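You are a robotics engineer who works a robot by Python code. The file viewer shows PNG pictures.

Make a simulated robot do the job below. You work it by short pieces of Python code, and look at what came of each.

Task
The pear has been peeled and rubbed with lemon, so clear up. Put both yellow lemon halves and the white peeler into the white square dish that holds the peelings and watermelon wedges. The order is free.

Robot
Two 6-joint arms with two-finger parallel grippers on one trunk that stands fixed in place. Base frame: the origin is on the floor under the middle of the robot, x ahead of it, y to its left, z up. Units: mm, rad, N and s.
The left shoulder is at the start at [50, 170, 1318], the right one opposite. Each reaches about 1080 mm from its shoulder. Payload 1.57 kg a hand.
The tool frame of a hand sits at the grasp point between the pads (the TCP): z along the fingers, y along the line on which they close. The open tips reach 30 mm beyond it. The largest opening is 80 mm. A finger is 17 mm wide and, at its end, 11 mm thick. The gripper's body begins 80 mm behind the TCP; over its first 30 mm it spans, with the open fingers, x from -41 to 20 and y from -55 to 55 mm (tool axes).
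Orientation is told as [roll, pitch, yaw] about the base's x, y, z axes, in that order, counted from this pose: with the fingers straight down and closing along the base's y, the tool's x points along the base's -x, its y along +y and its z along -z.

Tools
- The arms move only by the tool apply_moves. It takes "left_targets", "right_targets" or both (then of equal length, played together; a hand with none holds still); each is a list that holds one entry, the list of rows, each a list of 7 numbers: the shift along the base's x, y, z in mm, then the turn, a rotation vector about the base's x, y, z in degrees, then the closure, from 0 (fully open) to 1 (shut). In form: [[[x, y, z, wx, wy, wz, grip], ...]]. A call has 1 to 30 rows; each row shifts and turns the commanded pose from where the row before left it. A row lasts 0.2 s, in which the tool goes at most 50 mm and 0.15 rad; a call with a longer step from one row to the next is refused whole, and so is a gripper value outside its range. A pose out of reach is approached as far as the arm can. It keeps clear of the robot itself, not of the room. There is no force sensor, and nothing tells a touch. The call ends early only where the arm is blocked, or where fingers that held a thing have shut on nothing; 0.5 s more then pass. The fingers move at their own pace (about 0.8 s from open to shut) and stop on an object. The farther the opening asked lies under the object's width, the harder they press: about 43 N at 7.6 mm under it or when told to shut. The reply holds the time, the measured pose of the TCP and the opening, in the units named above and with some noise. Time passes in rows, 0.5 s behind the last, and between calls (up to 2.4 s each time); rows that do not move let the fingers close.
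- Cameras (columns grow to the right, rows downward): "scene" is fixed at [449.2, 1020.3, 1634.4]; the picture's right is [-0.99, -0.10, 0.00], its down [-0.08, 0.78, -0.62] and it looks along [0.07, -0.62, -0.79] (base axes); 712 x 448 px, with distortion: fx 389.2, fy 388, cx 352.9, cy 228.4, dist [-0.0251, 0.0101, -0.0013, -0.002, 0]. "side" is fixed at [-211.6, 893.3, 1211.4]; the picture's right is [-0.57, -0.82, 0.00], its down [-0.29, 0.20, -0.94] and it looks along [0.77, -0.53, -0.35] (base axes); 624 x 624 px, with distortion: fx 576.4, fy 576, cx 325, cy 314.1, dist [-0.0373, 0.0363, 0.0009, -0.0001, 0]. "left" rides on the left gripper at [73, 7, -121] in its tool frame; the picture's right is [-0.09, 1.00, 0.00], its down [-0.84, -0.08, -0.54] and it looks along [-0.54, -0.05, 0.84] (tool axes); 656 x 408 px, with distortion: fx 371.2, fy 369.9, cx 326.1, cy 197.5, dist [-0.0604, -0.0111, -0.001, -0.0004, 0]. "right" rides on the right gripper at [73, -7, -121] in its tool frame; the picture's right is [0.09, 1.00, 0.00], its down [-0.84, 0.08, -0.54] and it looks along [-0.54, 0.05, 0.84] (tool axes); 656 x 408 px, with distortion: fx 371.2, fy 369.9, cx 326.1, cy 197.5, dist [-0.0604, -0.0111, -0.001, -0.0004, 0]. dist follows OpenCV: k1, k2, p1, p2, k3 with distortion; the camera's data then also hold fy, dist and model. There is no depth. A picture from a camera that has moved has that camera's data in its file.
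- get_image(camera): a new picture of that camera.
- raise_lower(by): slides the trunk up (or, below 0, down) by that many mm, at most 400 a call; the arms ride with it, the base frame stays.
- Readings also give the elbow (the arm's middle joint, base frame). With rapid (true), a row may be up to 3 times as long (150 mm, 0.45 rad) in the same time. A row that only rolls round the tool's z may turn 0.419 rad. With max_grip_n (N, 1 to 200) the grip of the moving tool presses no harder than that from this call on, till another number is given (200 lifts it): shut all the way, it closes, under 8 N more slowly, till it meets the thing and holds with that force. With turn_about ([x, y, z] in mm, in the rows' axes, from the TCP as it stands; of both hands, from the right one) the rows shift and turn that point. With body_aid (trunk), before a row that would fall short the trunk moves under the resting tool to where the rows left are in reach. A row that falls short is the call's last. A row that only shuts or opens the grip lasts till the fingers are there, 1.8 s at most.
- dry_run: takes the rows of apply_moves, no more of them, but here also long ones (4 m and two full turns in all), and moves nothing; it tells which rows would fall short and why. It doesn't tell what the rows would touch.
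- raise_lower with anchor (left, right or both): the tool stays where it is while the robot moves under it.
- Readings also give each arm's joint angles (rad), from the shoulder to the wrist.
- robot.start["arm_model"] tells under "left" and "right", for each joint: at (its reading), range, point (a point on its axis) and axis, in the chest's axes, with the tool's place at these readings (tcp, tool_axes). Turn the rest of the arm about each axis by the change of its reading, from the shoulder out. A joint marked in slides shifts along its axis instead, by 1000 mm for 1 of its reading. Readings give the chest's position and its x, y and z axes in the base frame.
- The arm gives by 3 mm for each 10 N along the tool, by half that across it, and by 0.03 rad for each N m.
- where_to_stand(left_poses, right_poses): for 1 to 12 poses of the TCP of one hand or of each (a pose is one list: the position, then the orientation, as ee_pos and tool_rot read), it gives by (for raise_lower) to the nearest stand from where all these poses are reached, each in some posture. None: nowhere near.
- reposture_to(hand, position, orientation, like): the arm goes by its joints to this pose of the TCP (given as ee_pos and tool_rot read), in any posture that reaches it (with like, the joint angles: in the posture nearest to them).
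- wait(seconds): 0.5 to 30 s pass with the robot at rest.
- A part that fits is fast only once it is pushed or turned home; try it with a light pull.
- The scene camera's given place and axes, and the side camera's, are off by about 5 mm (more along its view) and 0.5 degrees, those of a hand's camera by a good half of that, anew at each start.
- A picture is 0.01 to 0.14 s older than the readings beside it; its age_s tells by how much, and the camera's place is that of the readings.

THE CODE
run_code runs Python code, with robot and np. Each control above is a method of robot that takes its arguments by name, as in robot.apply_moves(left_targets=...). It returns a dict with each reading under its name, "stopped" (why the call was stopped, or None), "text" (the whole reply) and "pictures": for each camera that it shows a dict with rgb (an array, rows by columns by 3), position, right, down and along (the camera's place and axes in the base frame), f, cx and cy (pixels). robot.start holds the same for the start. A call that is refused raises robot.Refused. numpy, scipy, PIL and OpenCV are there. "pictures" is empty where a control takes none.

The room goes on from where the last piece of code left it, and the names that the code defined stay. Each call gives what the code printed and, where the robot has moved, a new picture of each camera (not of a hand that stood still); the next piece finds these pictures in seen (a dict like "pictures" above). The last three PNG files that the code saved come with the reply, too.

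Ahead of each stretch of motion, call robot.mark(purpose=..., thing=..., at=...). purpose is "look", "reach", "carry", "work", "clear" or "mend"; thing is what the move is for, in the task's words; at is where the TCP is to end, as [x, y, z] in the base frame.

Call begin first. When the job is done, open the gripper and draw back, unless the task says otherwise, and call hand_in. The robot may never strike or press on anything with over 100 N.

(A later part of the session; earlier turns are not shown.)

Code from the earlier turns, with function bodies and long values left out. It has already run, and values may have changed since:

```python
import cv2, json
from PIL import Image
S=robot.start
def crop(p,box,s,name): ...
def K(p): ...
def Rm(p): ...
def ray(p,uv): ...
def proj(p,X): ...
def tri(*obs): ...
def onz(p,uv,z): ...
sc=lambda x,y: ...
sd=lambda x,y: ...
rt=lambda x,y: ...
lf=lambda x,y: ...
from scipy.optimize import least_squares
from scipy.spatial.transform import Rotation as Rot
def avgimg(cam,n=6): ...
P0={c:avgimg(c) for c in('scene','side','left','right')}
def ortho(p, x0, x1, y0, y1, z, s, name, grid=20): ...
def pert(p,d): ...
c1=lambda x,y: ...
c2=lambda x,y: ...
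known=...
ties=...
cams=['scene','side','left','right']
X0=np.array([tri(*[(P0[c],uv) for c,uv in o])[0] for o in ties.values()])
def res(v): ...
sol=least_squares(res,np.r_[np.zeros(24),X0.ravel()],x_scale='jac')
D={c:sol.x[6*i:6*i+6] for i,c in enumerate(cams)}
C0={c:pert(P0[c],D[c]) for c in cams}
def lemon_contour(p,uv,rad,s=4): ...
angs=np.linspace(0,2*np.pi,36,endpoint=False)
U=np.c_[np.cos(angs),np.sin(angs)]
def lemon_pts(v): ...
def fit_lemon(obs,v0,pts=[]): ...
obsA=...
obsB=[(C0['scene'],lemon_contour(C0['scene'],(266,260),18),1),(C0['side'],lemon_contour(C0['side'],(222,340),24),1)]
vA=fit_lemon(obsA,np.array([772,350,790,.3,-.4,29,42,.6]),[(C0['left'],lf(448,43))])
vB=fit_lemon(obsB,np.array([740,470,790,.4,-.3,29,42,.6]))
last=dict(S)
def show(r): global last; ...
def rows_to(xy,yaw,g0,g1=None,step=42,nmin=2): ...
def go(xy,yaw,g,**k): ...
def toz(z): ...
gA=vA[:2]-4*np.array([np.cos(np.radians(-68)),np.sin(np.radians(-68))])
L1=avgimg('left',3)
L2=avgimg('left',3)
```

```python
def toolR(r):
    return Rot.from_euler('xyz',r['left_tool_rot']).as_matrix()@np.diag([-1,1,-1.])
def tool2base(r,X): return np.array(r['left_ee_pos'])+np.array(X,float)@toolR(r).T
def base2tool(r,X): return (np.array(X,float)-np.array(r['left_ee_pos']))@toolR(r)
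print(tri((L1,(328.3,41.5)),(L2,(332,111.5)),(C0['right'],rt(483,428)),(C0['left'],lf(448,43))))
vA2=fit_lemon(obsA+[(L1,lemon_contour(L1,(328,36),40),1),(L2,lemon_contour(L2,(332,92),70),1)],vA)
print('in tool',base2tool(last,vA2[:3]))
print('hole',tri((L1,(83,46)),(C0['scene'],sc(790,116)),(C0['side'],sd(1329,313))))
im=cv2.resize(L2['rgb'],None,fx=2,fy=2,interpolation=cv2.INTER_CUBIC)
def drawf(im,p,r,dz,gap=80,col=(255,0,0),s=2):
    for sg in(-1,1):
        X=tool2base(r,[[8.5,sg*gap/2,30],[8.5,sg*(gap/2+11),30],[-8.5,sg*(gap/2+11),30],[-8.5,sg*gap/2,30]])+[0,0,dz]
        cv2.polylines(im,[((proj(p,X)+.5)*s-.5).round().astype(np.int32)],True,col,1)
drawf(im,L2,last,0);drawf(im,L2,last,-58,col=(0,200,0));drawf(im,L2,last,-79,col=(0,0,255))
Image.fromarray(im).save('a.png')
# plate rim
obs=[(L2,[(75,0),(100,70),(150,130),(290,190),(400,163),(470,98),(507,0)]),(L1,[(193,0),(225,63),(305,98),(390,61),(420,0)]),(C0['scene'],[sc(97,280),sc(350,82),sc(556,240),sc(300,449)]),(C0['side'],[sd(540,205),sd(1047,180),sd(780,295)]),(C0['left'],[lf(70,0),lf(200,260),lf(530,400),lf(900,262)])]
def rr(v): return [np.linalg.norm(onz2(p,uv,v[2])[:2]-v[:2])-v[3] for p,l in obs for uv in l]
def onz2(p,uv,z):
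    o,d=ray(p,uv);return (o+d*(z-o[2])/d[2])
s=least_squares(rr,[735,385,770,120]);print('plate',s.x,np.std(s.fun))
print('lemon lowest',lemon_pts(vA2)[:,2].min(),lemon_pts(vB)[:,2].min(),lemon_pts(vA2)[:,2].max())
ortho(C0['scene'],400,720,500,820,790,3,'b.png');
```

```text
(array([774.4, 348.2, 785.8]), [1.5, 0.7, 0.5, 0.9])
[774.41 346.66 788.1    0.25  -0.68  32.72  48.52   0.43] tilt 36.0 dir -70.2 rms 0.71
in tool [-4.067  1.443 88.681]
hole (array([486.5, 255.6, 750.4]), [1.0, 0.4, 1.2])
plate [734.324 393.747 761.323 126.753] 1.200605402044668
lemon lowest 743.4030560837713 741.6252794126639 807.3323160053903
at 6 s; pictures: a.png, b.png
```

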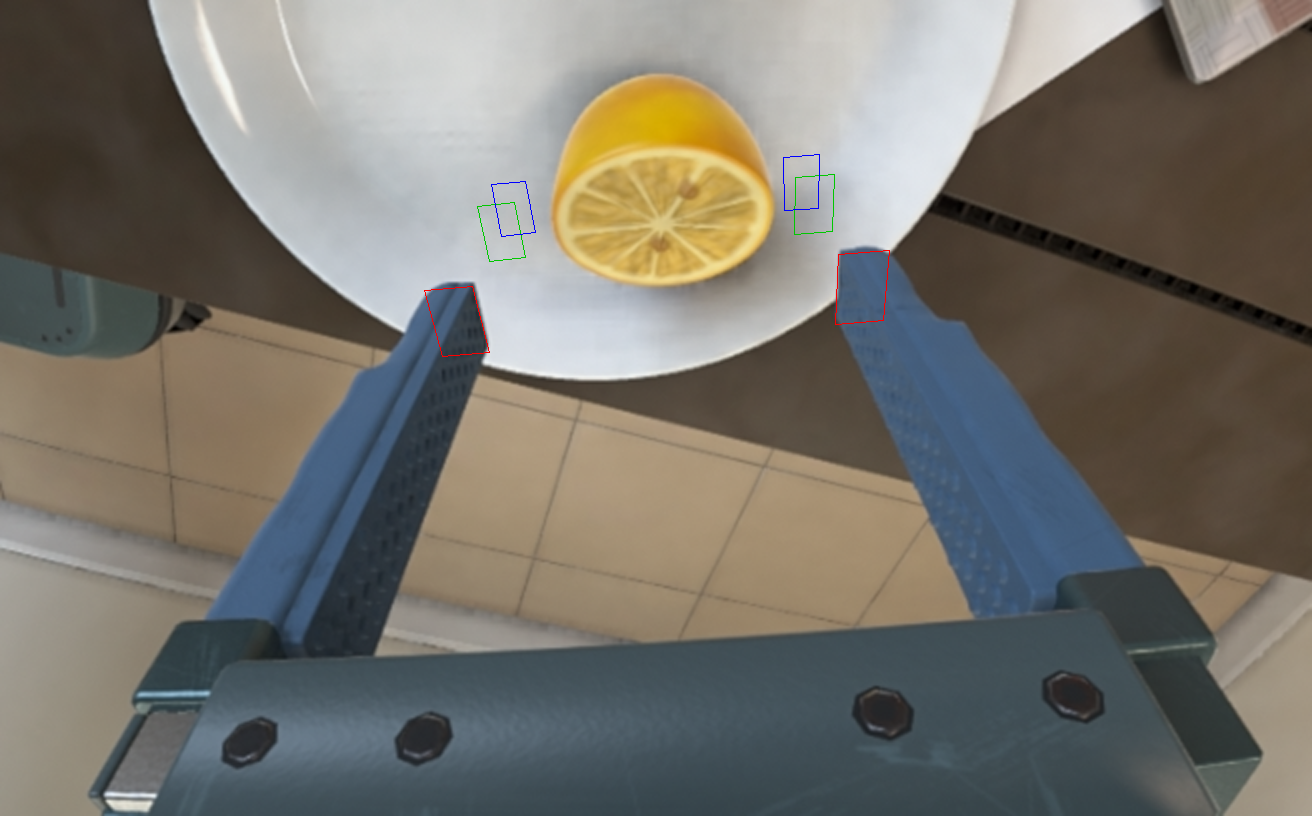

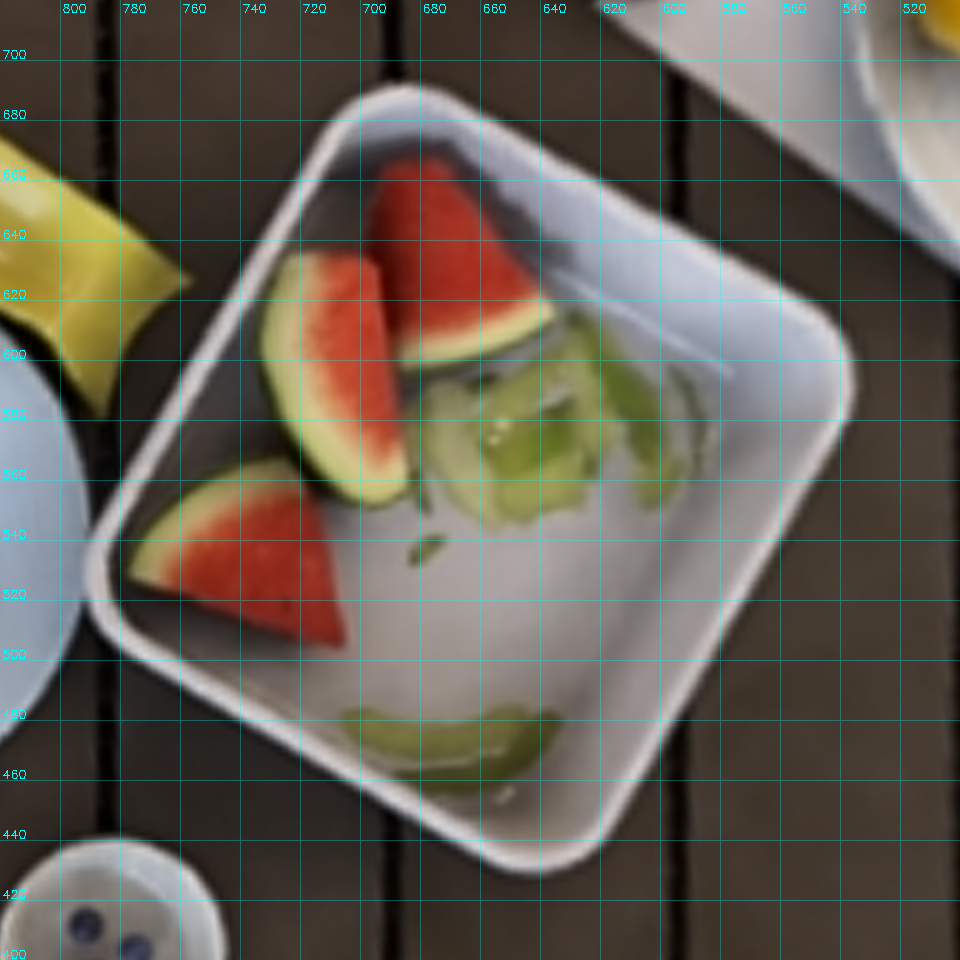

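```python
toz(796)
r=robot.apply_moves(left_targets=[[[0,0,0,0,0,0,1]]],max_grip_n=15);show(r)
rGA=r
```

```text
t 7.7 pos [771.9, 349.1, 794.9] rot [-0.002, 0.003, -1.183] gap 79.9 stopped None
t 10.1 pos [771.9, 349.2, 794.8] rot [-0.002, -0.002, -1.192] gap 62.0 stopped None
at 10 s; pictures: scene, right, left, side
```

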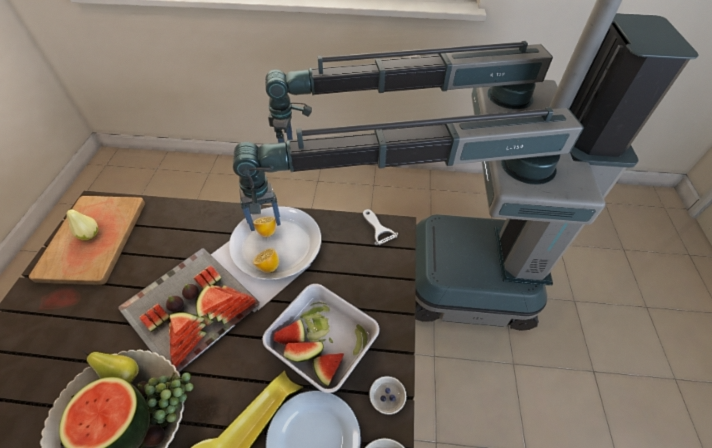

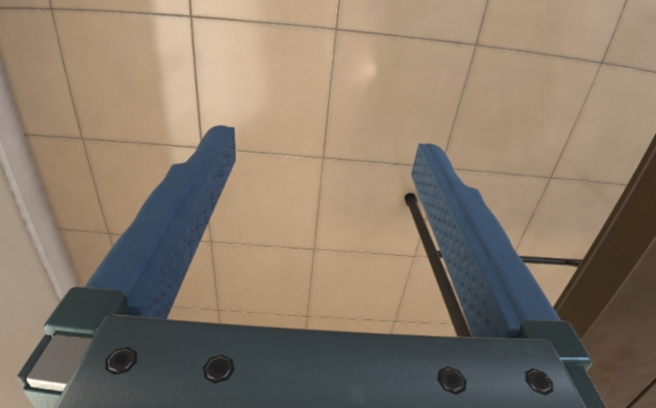

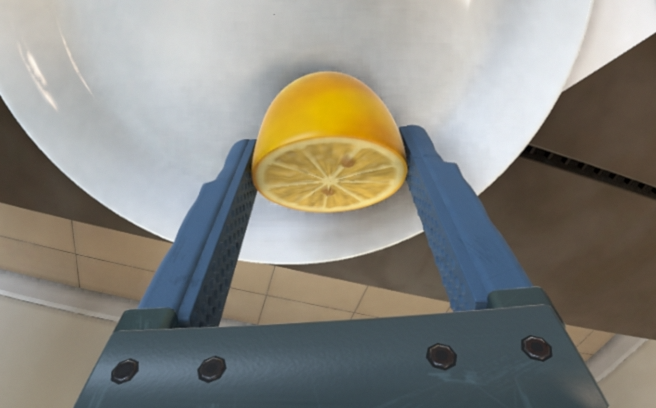

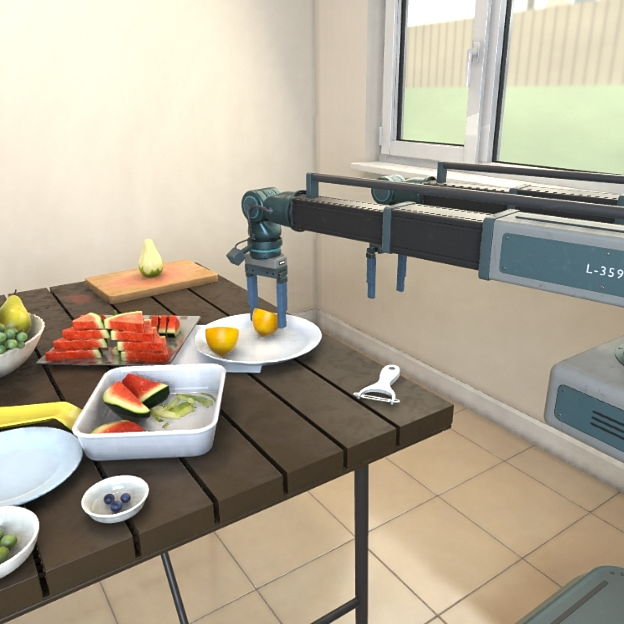

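```python
robot.mark(purpose='carry',thing='first yellow lemon half',at=[579,606,798])
toz(885)
go([579,606],-74,1)
L3=avgimg('left',3)
crop(L3,(0,0,656,408),2,'a.png')
```

```text
t 11.7 pos [772.6, 350.5, 885.2] rot [-0.004, -0.002, -1.192] gap 61.9 stopped None
t 14.7 pos [578.3, 606.1, 886.0] rot [-0.001, 0.002, -1.286] gap 61.9 stopped None
at 15 s; pictures: scene, right, left, side, a.png
```

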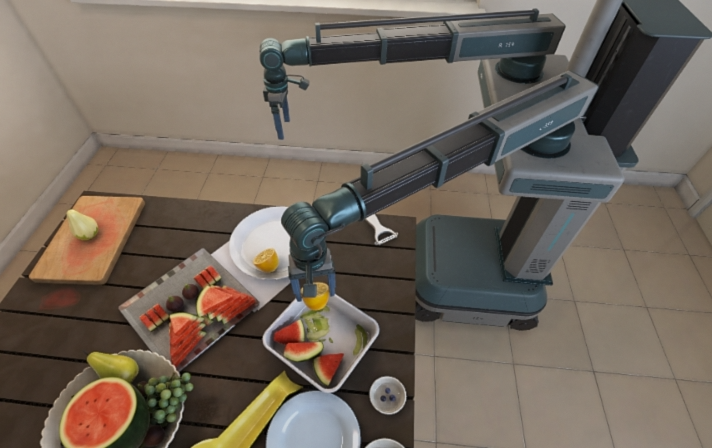

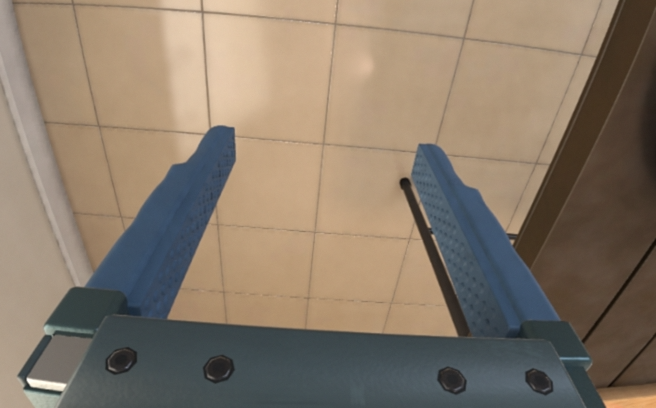

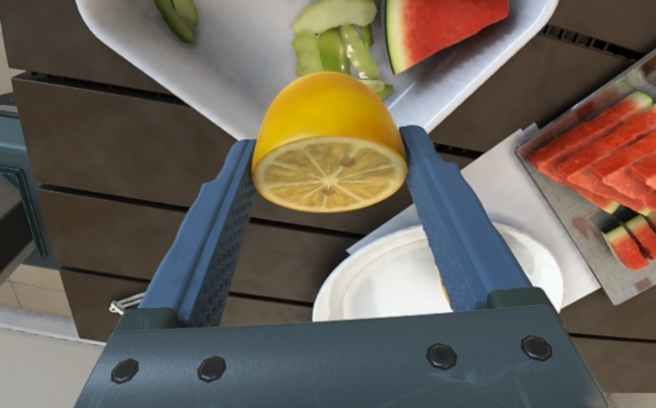

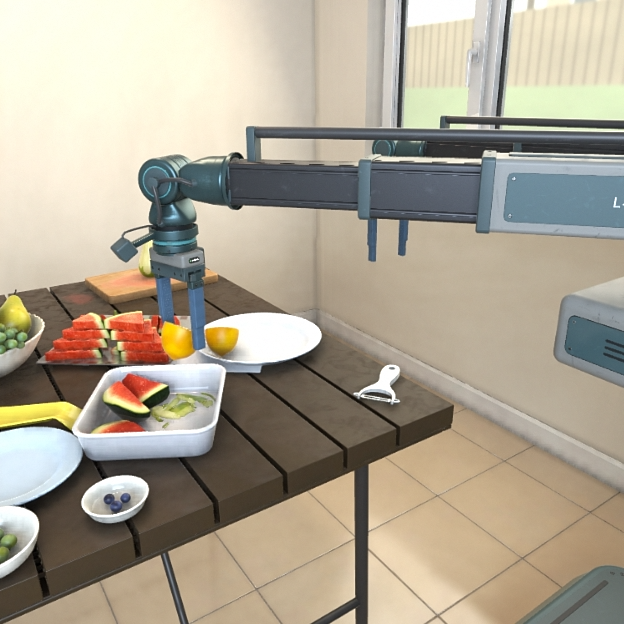

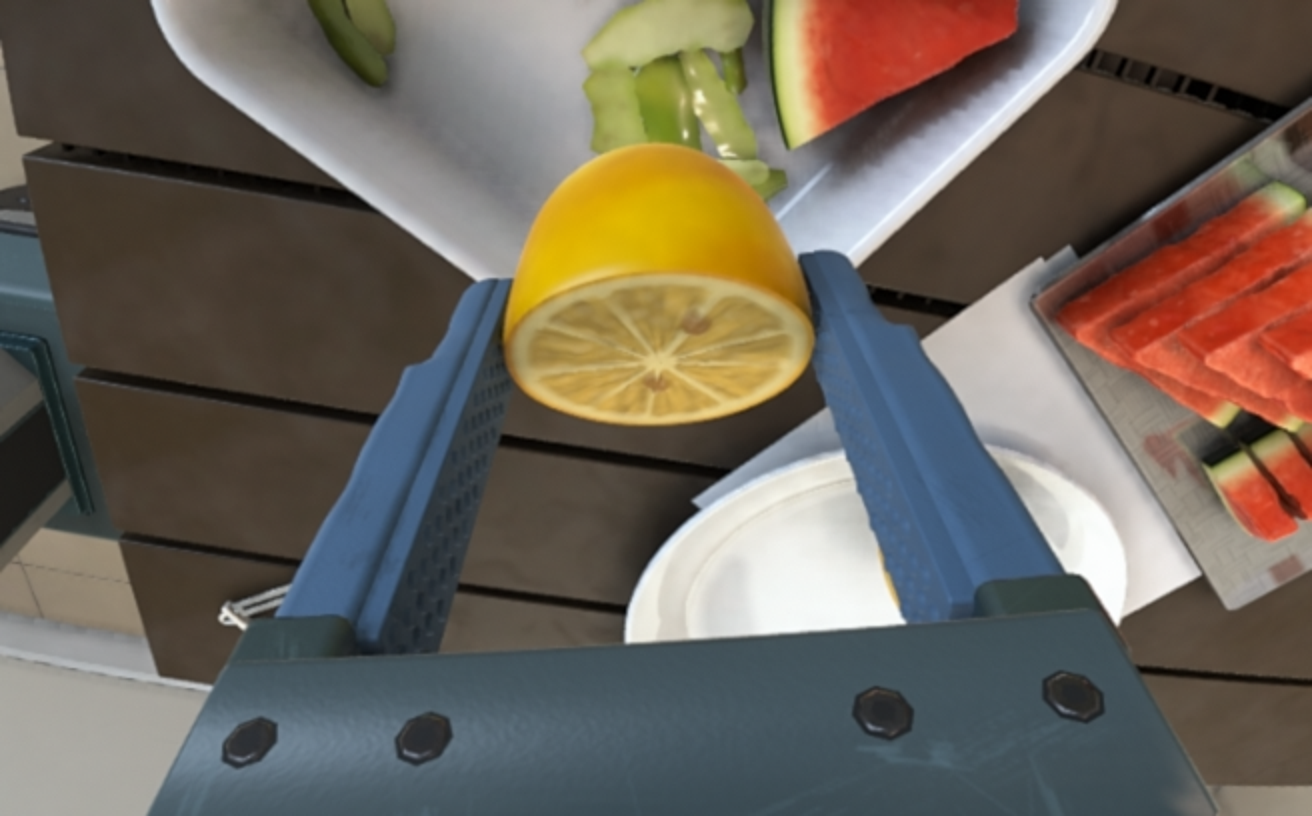

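```python
h=lambda x,y:((x+.5)/2-.5,(y+.5)/2-.5)
print(tri((L3,h(380,85)),(C0['scene'],sc(737,675))))
print(tri((L3,h(787,180)),(C0['scene'],sc(455,632)),(C0['side'],sd(467,417))))
print(tri((C0['scene'],sc(604,750)),(C0['side'],sd(423,541))))
print('wedge',tri((L3,h(790,148)),(C0['scene'],sc(452,648)),(C0['side'],sd(434,380))))
print('gap',tri((L3,h(78,374)),(C0['scene'],sc(1025,448)),(C0['side'],sd(1140,637))))
print('napkin',tri((L3,h(692,500)),(C0['scene'],sc(503,378)),(C0['side'],sd(803,331))))
eu=np.array([np.cos(np.radians(-29)),np.sin(np.radians(-29))]);ev=np.array([-eu[1],eu[0]]);dc=np.array([560.5,663.5])
uvd=lambda X:np.array([(X[:2]-dc)@eu,(X[:2]-dc)@ev]).round(1)
for q in [(250,119),(470,277),(870,258),(1070,72)]: print(uvd(onz(L3,h(*q),790)))
im=cv2.resize(L3['rgb'],None,fx=2,fy=2,interpolation=cv2.INTER_CUBIC)
drawf(im,L3,last,-66,gap=74,col=(0,200,0));drawf(im,L3,last,-86,gap=74,col=(0,0,255))
Image.fromarray(im).save('a.png')
crop(P0['side'],(130,370,230,440),12,'b.png')
```

```text
(array([482.4, 615.9, 748.3]), [0.2, 0.2])
(array([623.4, 609. , 747.3]), [1.5, 1.6, 0.4])
(array([541.5, 659. , 745.9]), [0.4, 0.4])
wedge (array([617.4, 625.2, 770.5]), [1.3, 1.5, 2.2])
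gap (array([343.7, 467.4, 738.9]), [1.4, 1.3, 0.5])
napkin (array([626.4, 450.2, 738.3]), [1.9, 1.2, 2.7])
[-63.5 -96.6]
[ 12.8 -97.4]
[104.7 -11.5]
[105.5  62.8]
at 15 s; pictures: a.png, b.png
```

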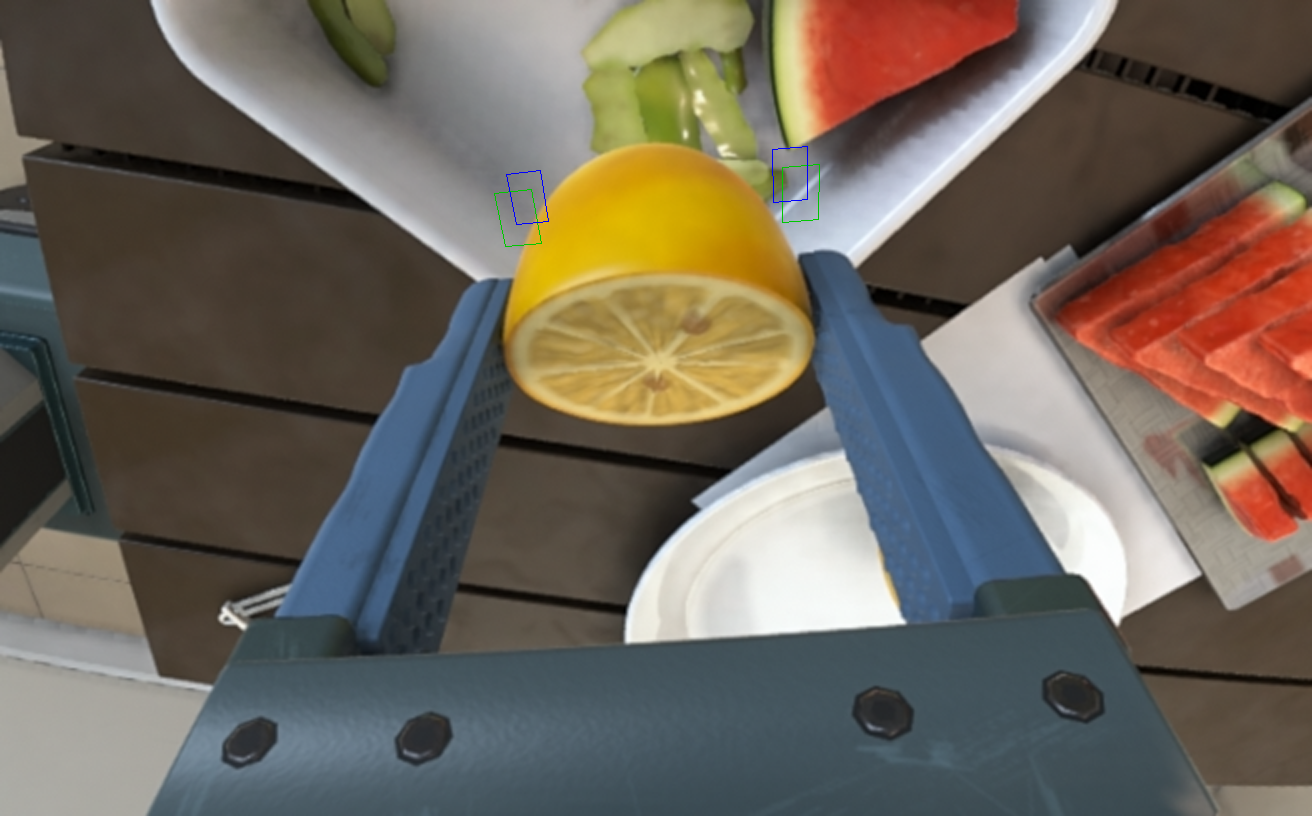

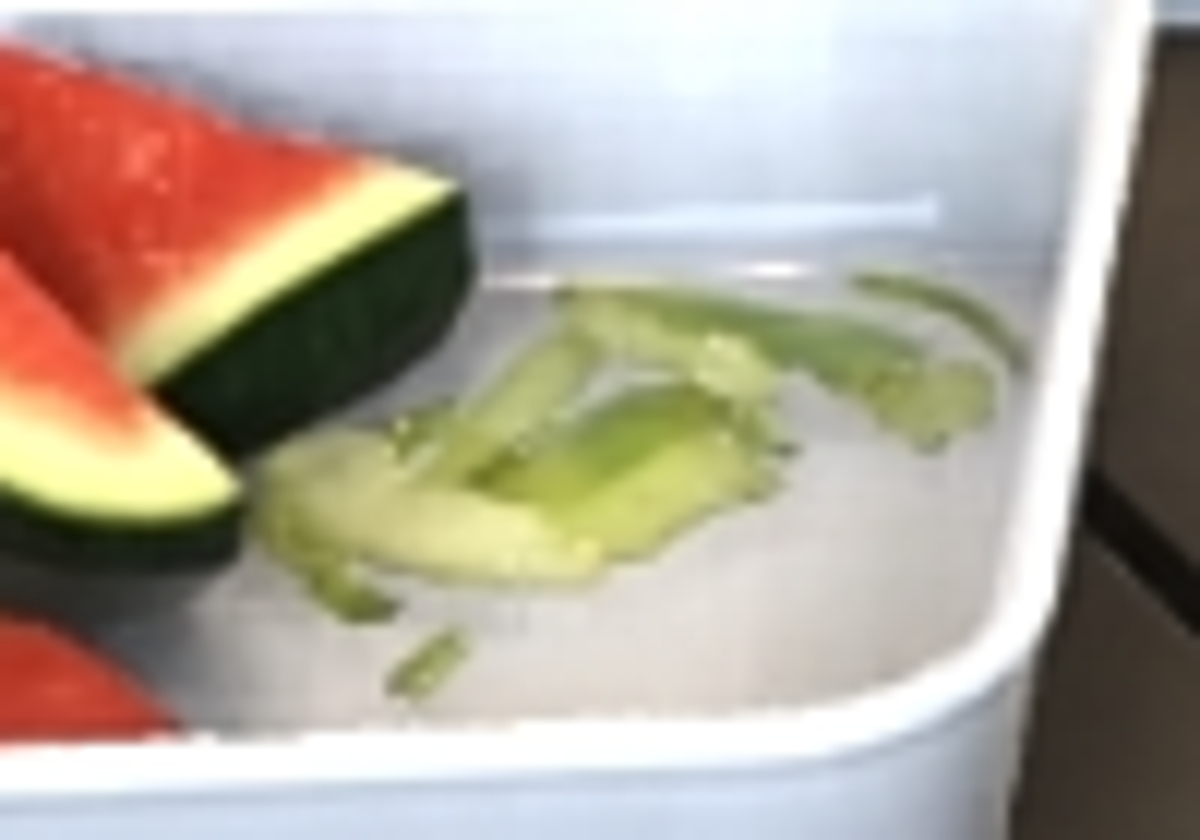

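```python
robot.mark(purpose='carry',thing='first yellow lemon half',at=[572,602,800])
go([572,602],-85,1)
toz(800)
```

```text
t 15.7 pos [571.7, 601.8, 886.4] rot [0.004, -0.001, -1.485] gap 61.9 stopped None
t 17.7 pos [569.7, 602.0, 800.7] rot [-0.001, -0.004, -1.484] gap 61.5 stopped None
at 18 s; pictures: scene, right, left, side
```

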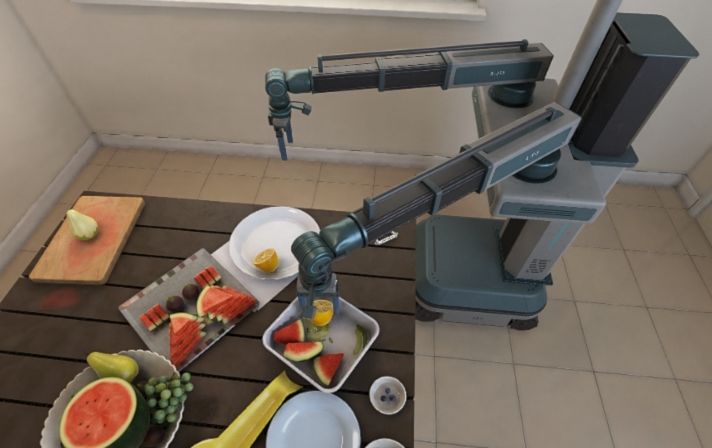

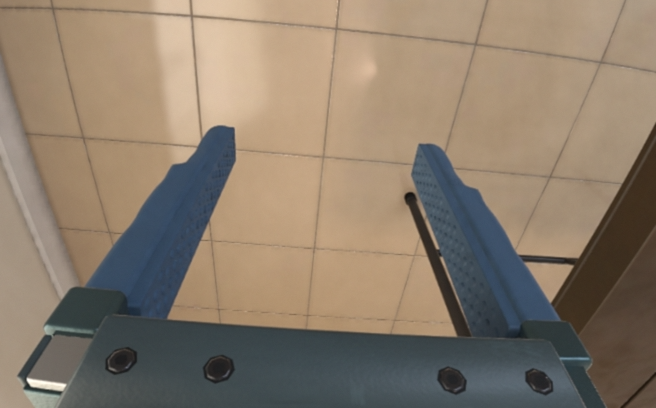

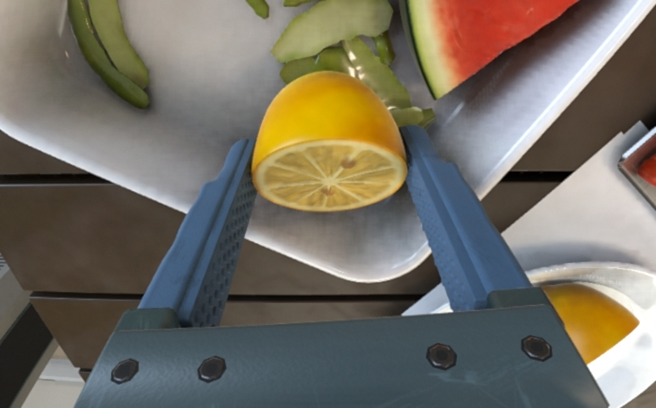

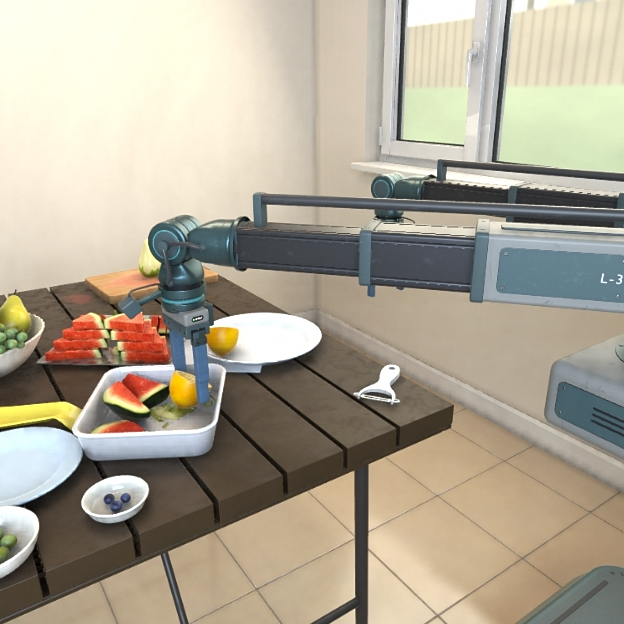

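```python
robot.mark(purpose='clear',thing='first yellow lemon half',at=[571,602,860])
show(robot.apply_moves(left_targets=[[[0,0,0,0,0,0,0.07]]]))
toz(860)
ortho(C0['side'],360,540,220,400,749,5,'b.png')
ortho(C0['scene'],360,540,220,400,749,5,'c.png');
print('blade l',tri((C0['scene'],sc(827,268)),(C0['side'],sd(1177,416))))
print('blade r',tri((C0['scene'],sc(938,218)),(C0['side'],sd(1358,443))))
```

```text
t 18.7 pos [572.4, 601.1, 801.1] rot [-0.003, -0.004, -1.484] gap 74.8 stopped None
t 20.1 pos [572.7, 601.9, 859.1] rot [-0.003, -0.004, -1.484] gap 74.8 stopped None
blade l (array([456.3, 364. , 746.3]), [0.3, 0.3])
blade r (array([394.7, 319.8, 746.5]), [1.2, 1.2])
at 20 s; pictures: scene, right, left, side, b.png, c.png
```

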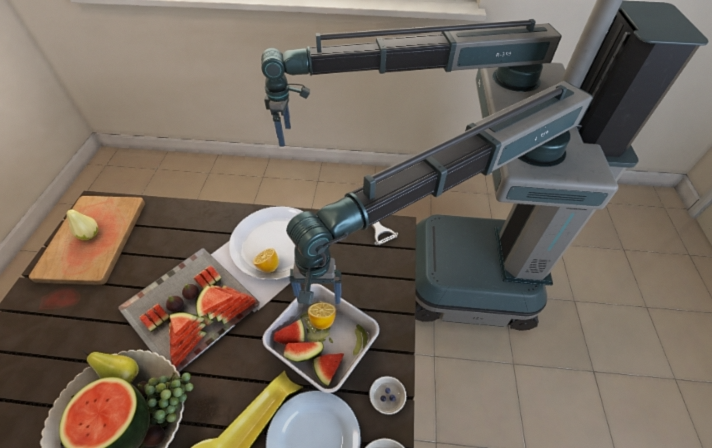

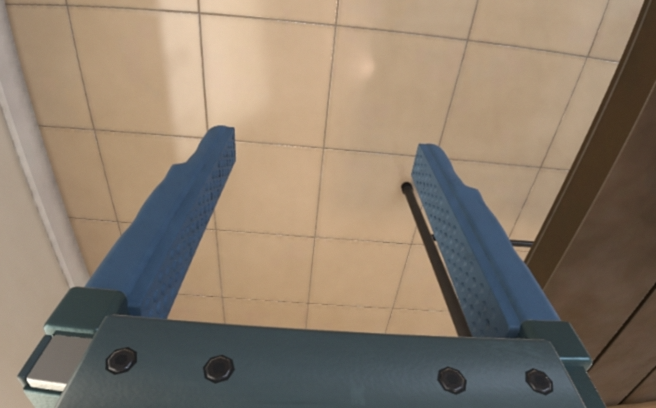

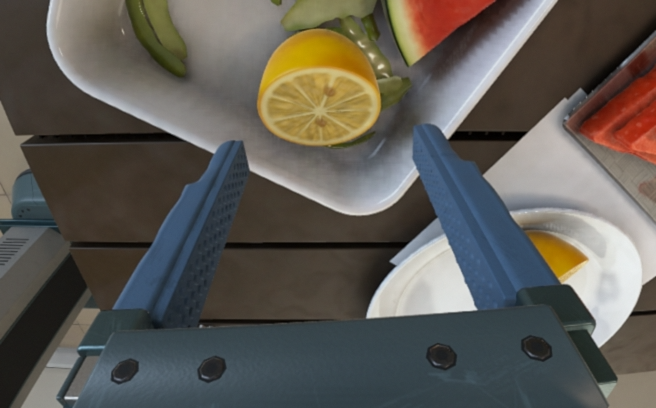

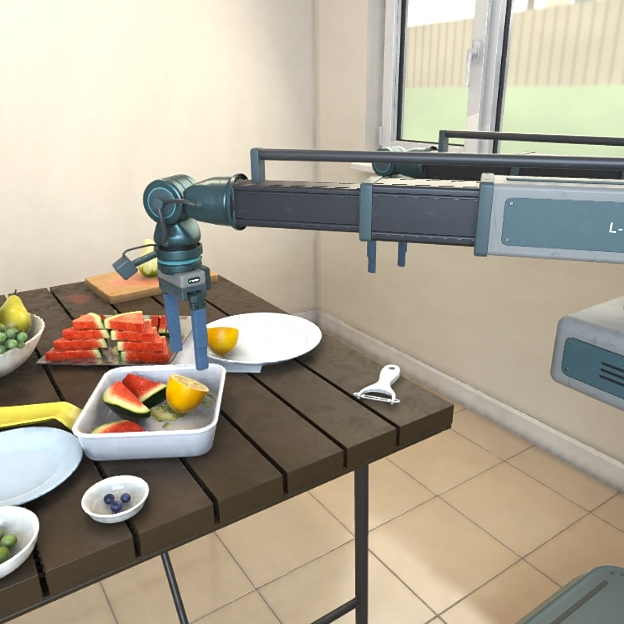

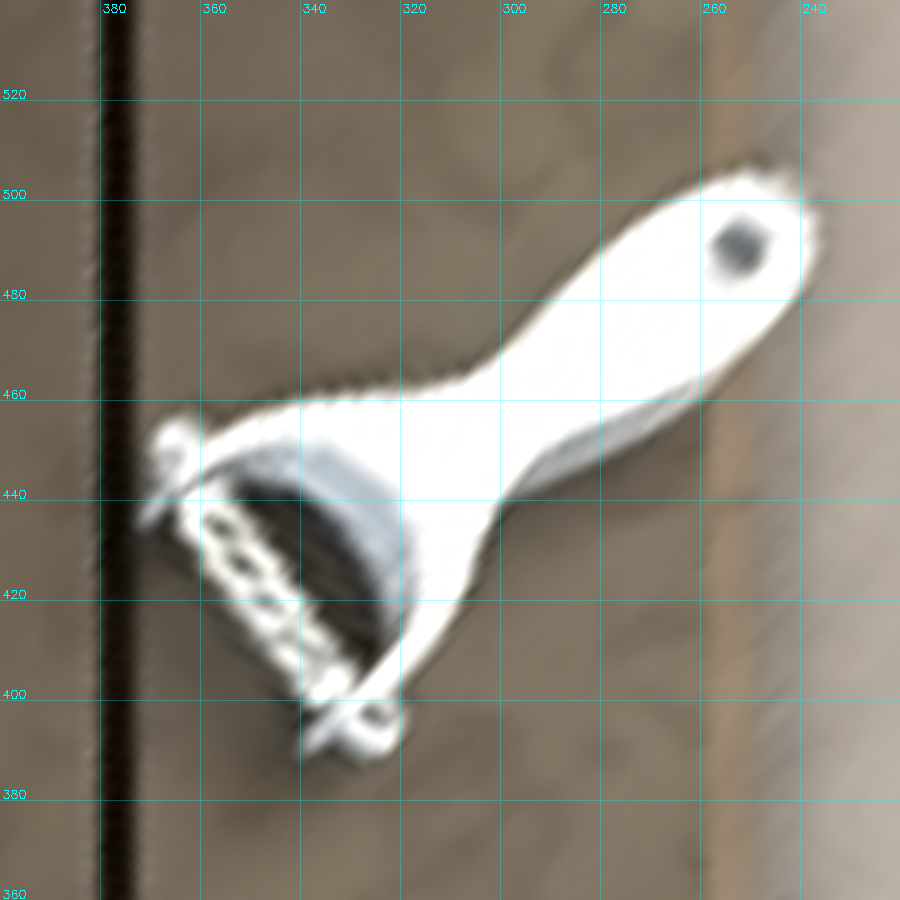

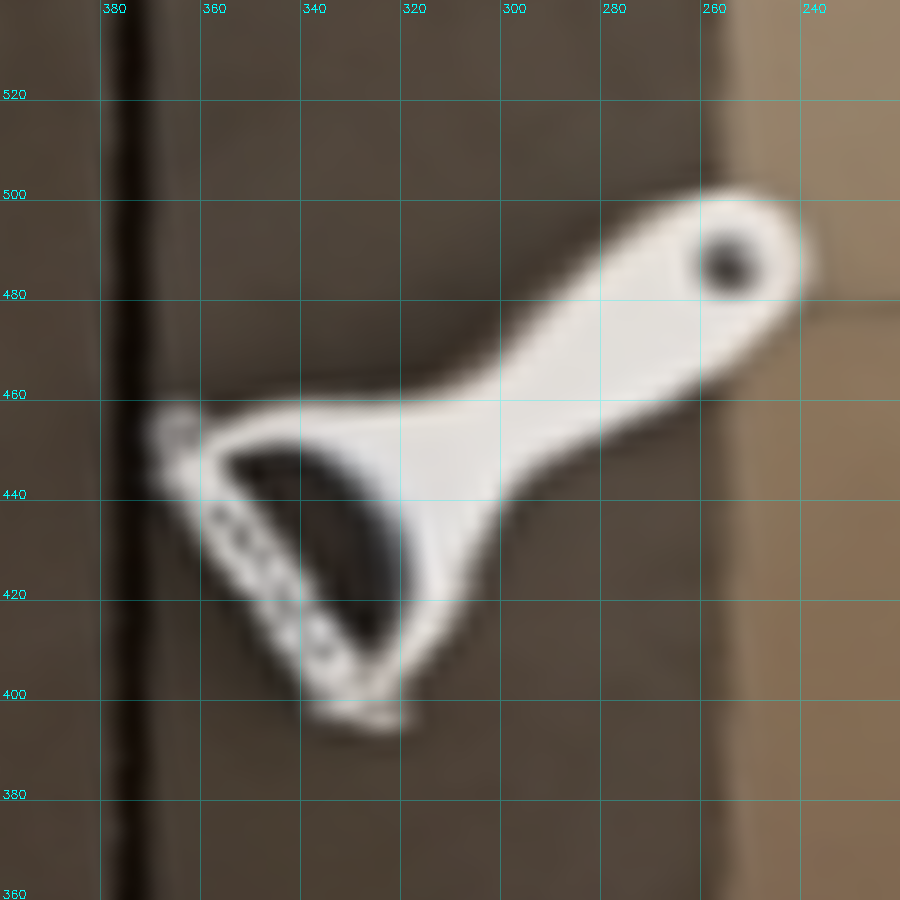

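```python
L4=avgimg('left',3)
print(robot.dry_run(left_targets=[rows_to([456.5,298],-54.7,.375)])['text'])
robot.mark(purpose='reach',thing='white peeler',at=[456.5,298,773])
go([456.5,298],-54.7,.375)
L5=avgimg('left',4)
C1={c:pert(avgimg(c),D[c]) for c in('scene','side')}
crop(L5,(180,0,480,200),4,'a.png')
ortho(L5,360,540,220,400,749,5,'b.png')
ortho(C1['scene'],400,720,500,820,768,3,'c.png');
```

```text
every row is in reach
t 23.0 pos [456.1, 297.2, 859.0] rot [0.002, 0.0, -0.957] gap 49.4 stopped None
at 23 s; pictures: scene, left, side, a.png, b.png, c.png
```

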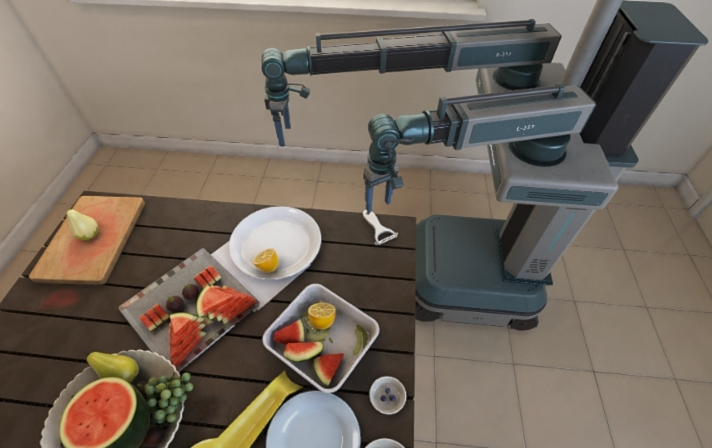

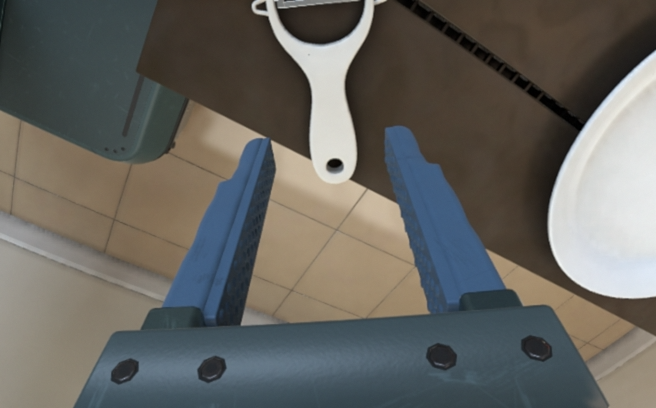

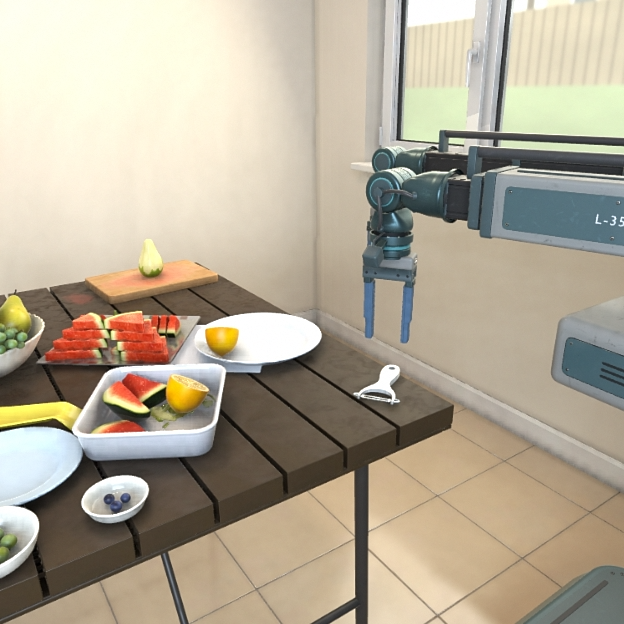

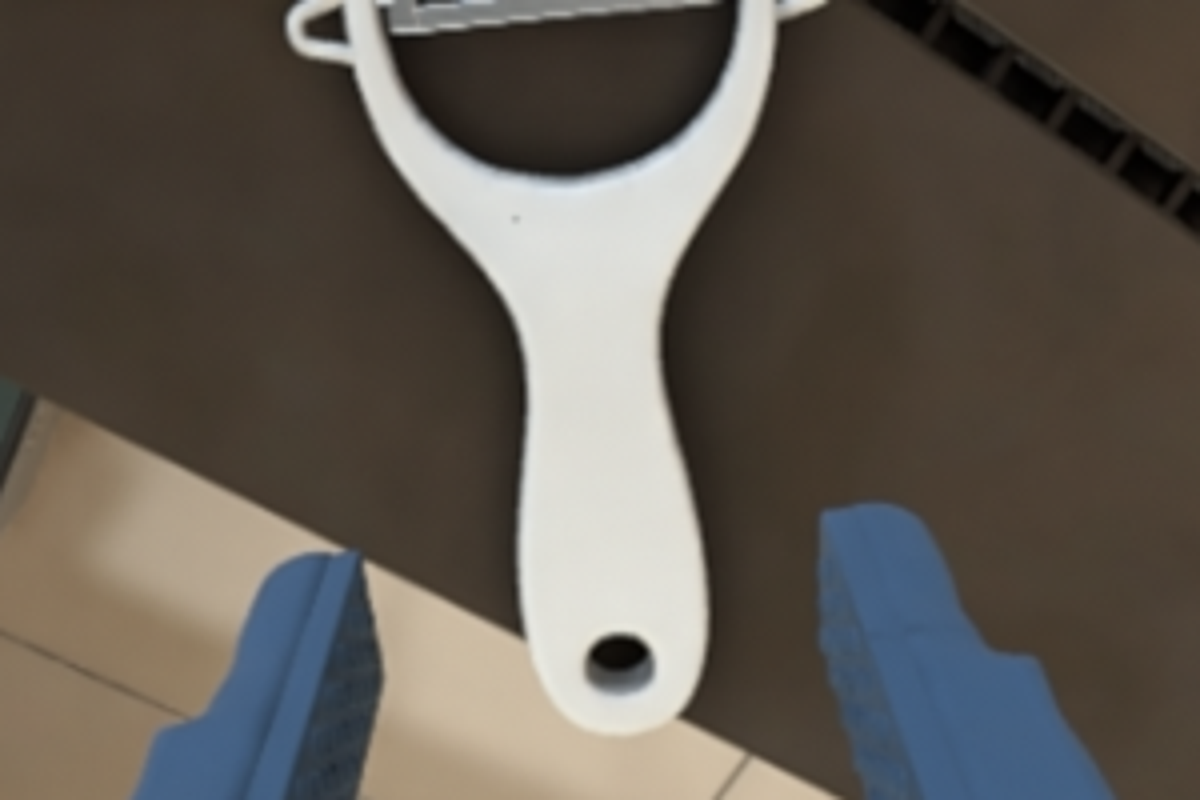

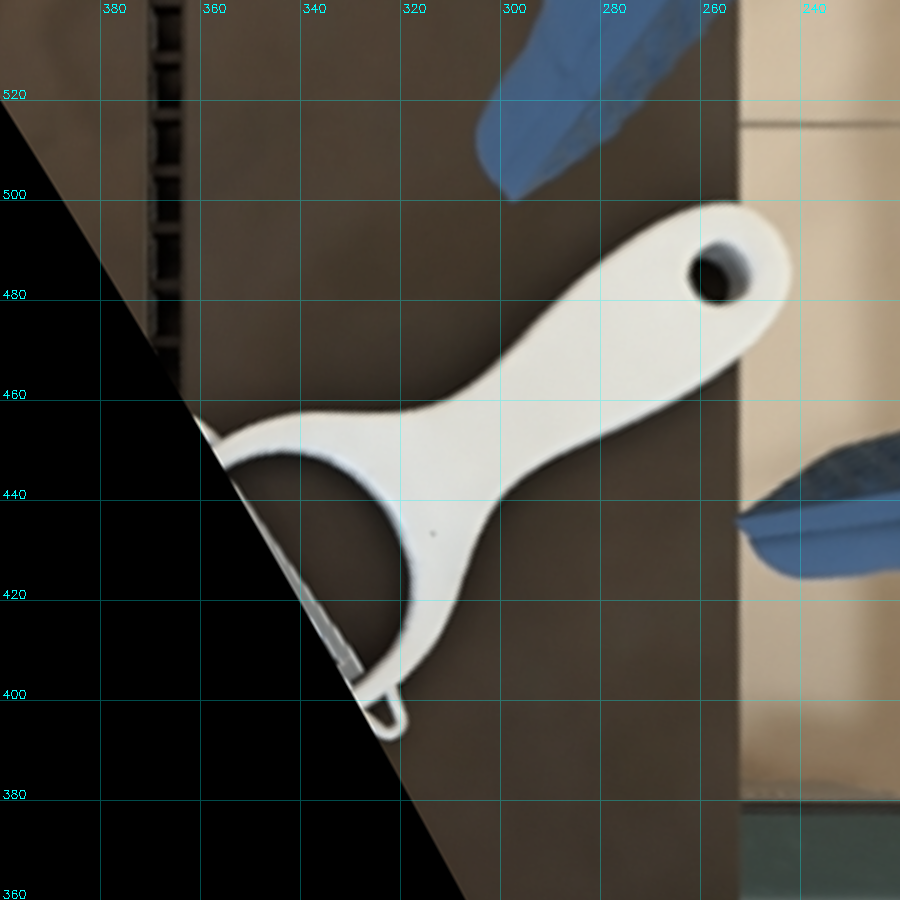

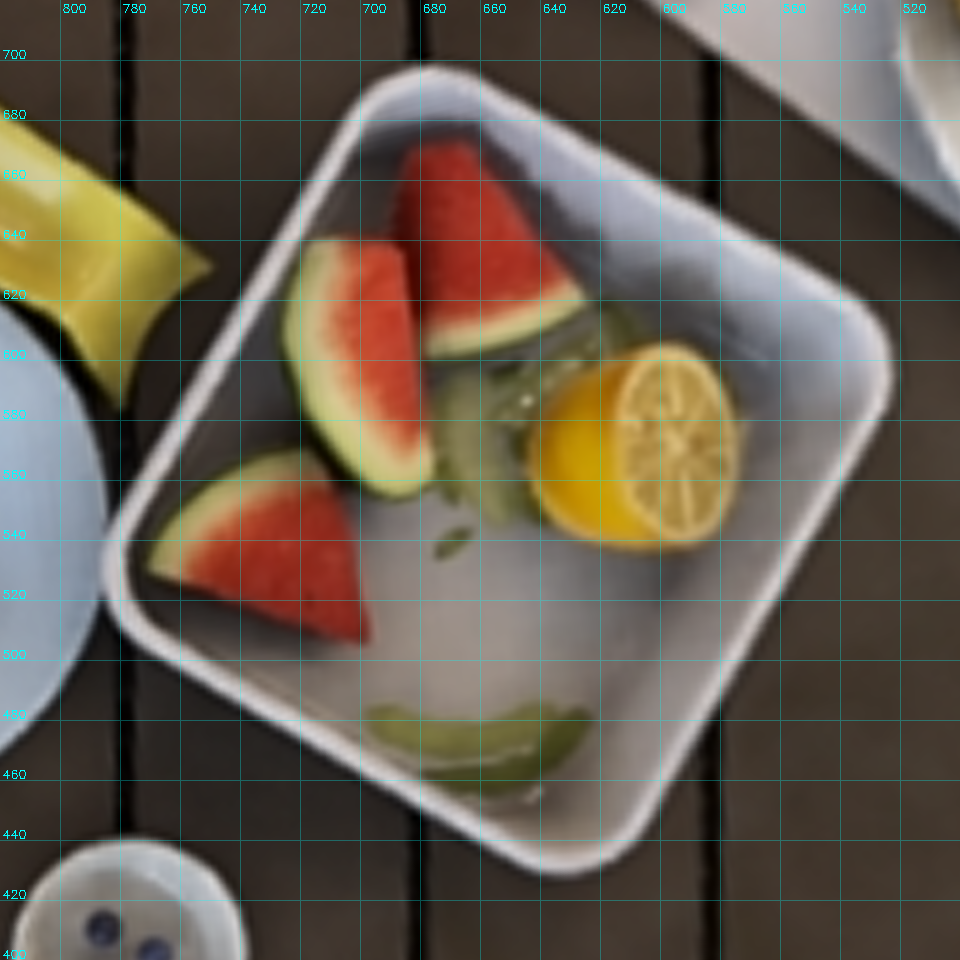

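```python
q=lambda x,y:(180+(x+.5)/4-.5,(y+.5)/4-.5)
print('hole',tri((L5,q(620,663)),(L1,(83,46)),(C0['scene'],sc(790,116)),(C0['side'],sd(1329,313))),tri((L5,q(620,663)),(L1,(83,46))),tri((L5,q(620,663)),(C0['side'],sd(1329,313))))
print('corner',tri((L5,(136,70.5)),(C0['scene'],sc(1031,136)),(C0['side'],(453,405))))
print('tips',proj(C1['side'],tool2base(last,[[0,30.2,30],[0,-30.2,30]])))
crop(C1['side'],(345,305,465,425),8,'a.png')
# peeler outline in hand frame (a along handle, b across)
half=np.array([(-63,30),(-58,39),(-52,39),(-48,31),(-36,29),(-24,21),(-12,13),(0,11.5),(15,13.5),(35,16),(50,15),(60,11),(66,4)])
outl=np.r_[half,half[::-1]*[1,-1]]
def place_outline(xy,yaw,z,pts=outl):
    a=np.radians(yaw);R=np.array([[np.cos(a),-np.sin(a)],[np.sin(a),np.cos(a)]])
    return np.c_[pts@R.T+xy,np.full(len(pts),z)]
im=ortho(C1['scene'],400,720,500,820,762,3,'b.png')
def dr(im,X,col): cv2.polylines(im,[np.c_[(820-X[:,1])*3,(720-X[:,0])*3].round().astype(np.int32)],True,col,1)
dr(im,place_outline([533,657],0,750),(255,255,255));dr(im,place_outline([510,652],110,750),(0,0,255))
Image.fromarray(im).save('b.png')
im=ortho(L4,400,720,500,820,750,3,'c.png');dr(im,place_outline([533,657],0,750),(255,255,255));Image.fromarray(im).save('c.png')
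print('w1 tip',tri((C0['scene'],sc(668,817)),(C0['side'],sd(345,567))),'w1 corner',tri((C0['scene'],sc(527,843)),(C0['side'],sd(245,522))))
print('w2 end',tri((C0['scene'],sc(563,772)),(C0['side'],sd(358,490))))
vA3=fit_lemon([(L4,lemon_contour(L4,(318,88),66),.3),(C1['scene'],lemon_contour(C1['scene'],(321,315),16),1),(C1['side'],lemon_contour(C1['side'],(187,393),23),1)],np.r_[572,597,790,0,-.5,vA2[5:]])
```

```text
hole (array([486. , 255.9, 750.1]), [1.5, 1.1, 0.3, 1.5]) (array([485.6, 255.5, 747.2]), [0.2, 0.2]) (array([483.6, 257.8, 752.9]), [0.6, 0.6])
corner (array([341.4, 248.7, 740.6]), [0.5, 0.6, 0.1])
tips [[369.171 336.605]
 [404.141 341.53 ]]
w1 tip (array([505.9, 697.6, 767.7]), [0.8, 0.8]) w1 corner (array([568.3, 714.6, 761.1]), [1.4, 1.4])
w2 end (array([556.7, 678. , 766.1]), [1.9, 1.9])
[568.3  608.38 787.29  -0.09  -0.52  34.32  55.56   0.33] tilt 28.0 dir -99.8 rms 1.59
at 23 s; pictures: a.png, b.png, c.png
```

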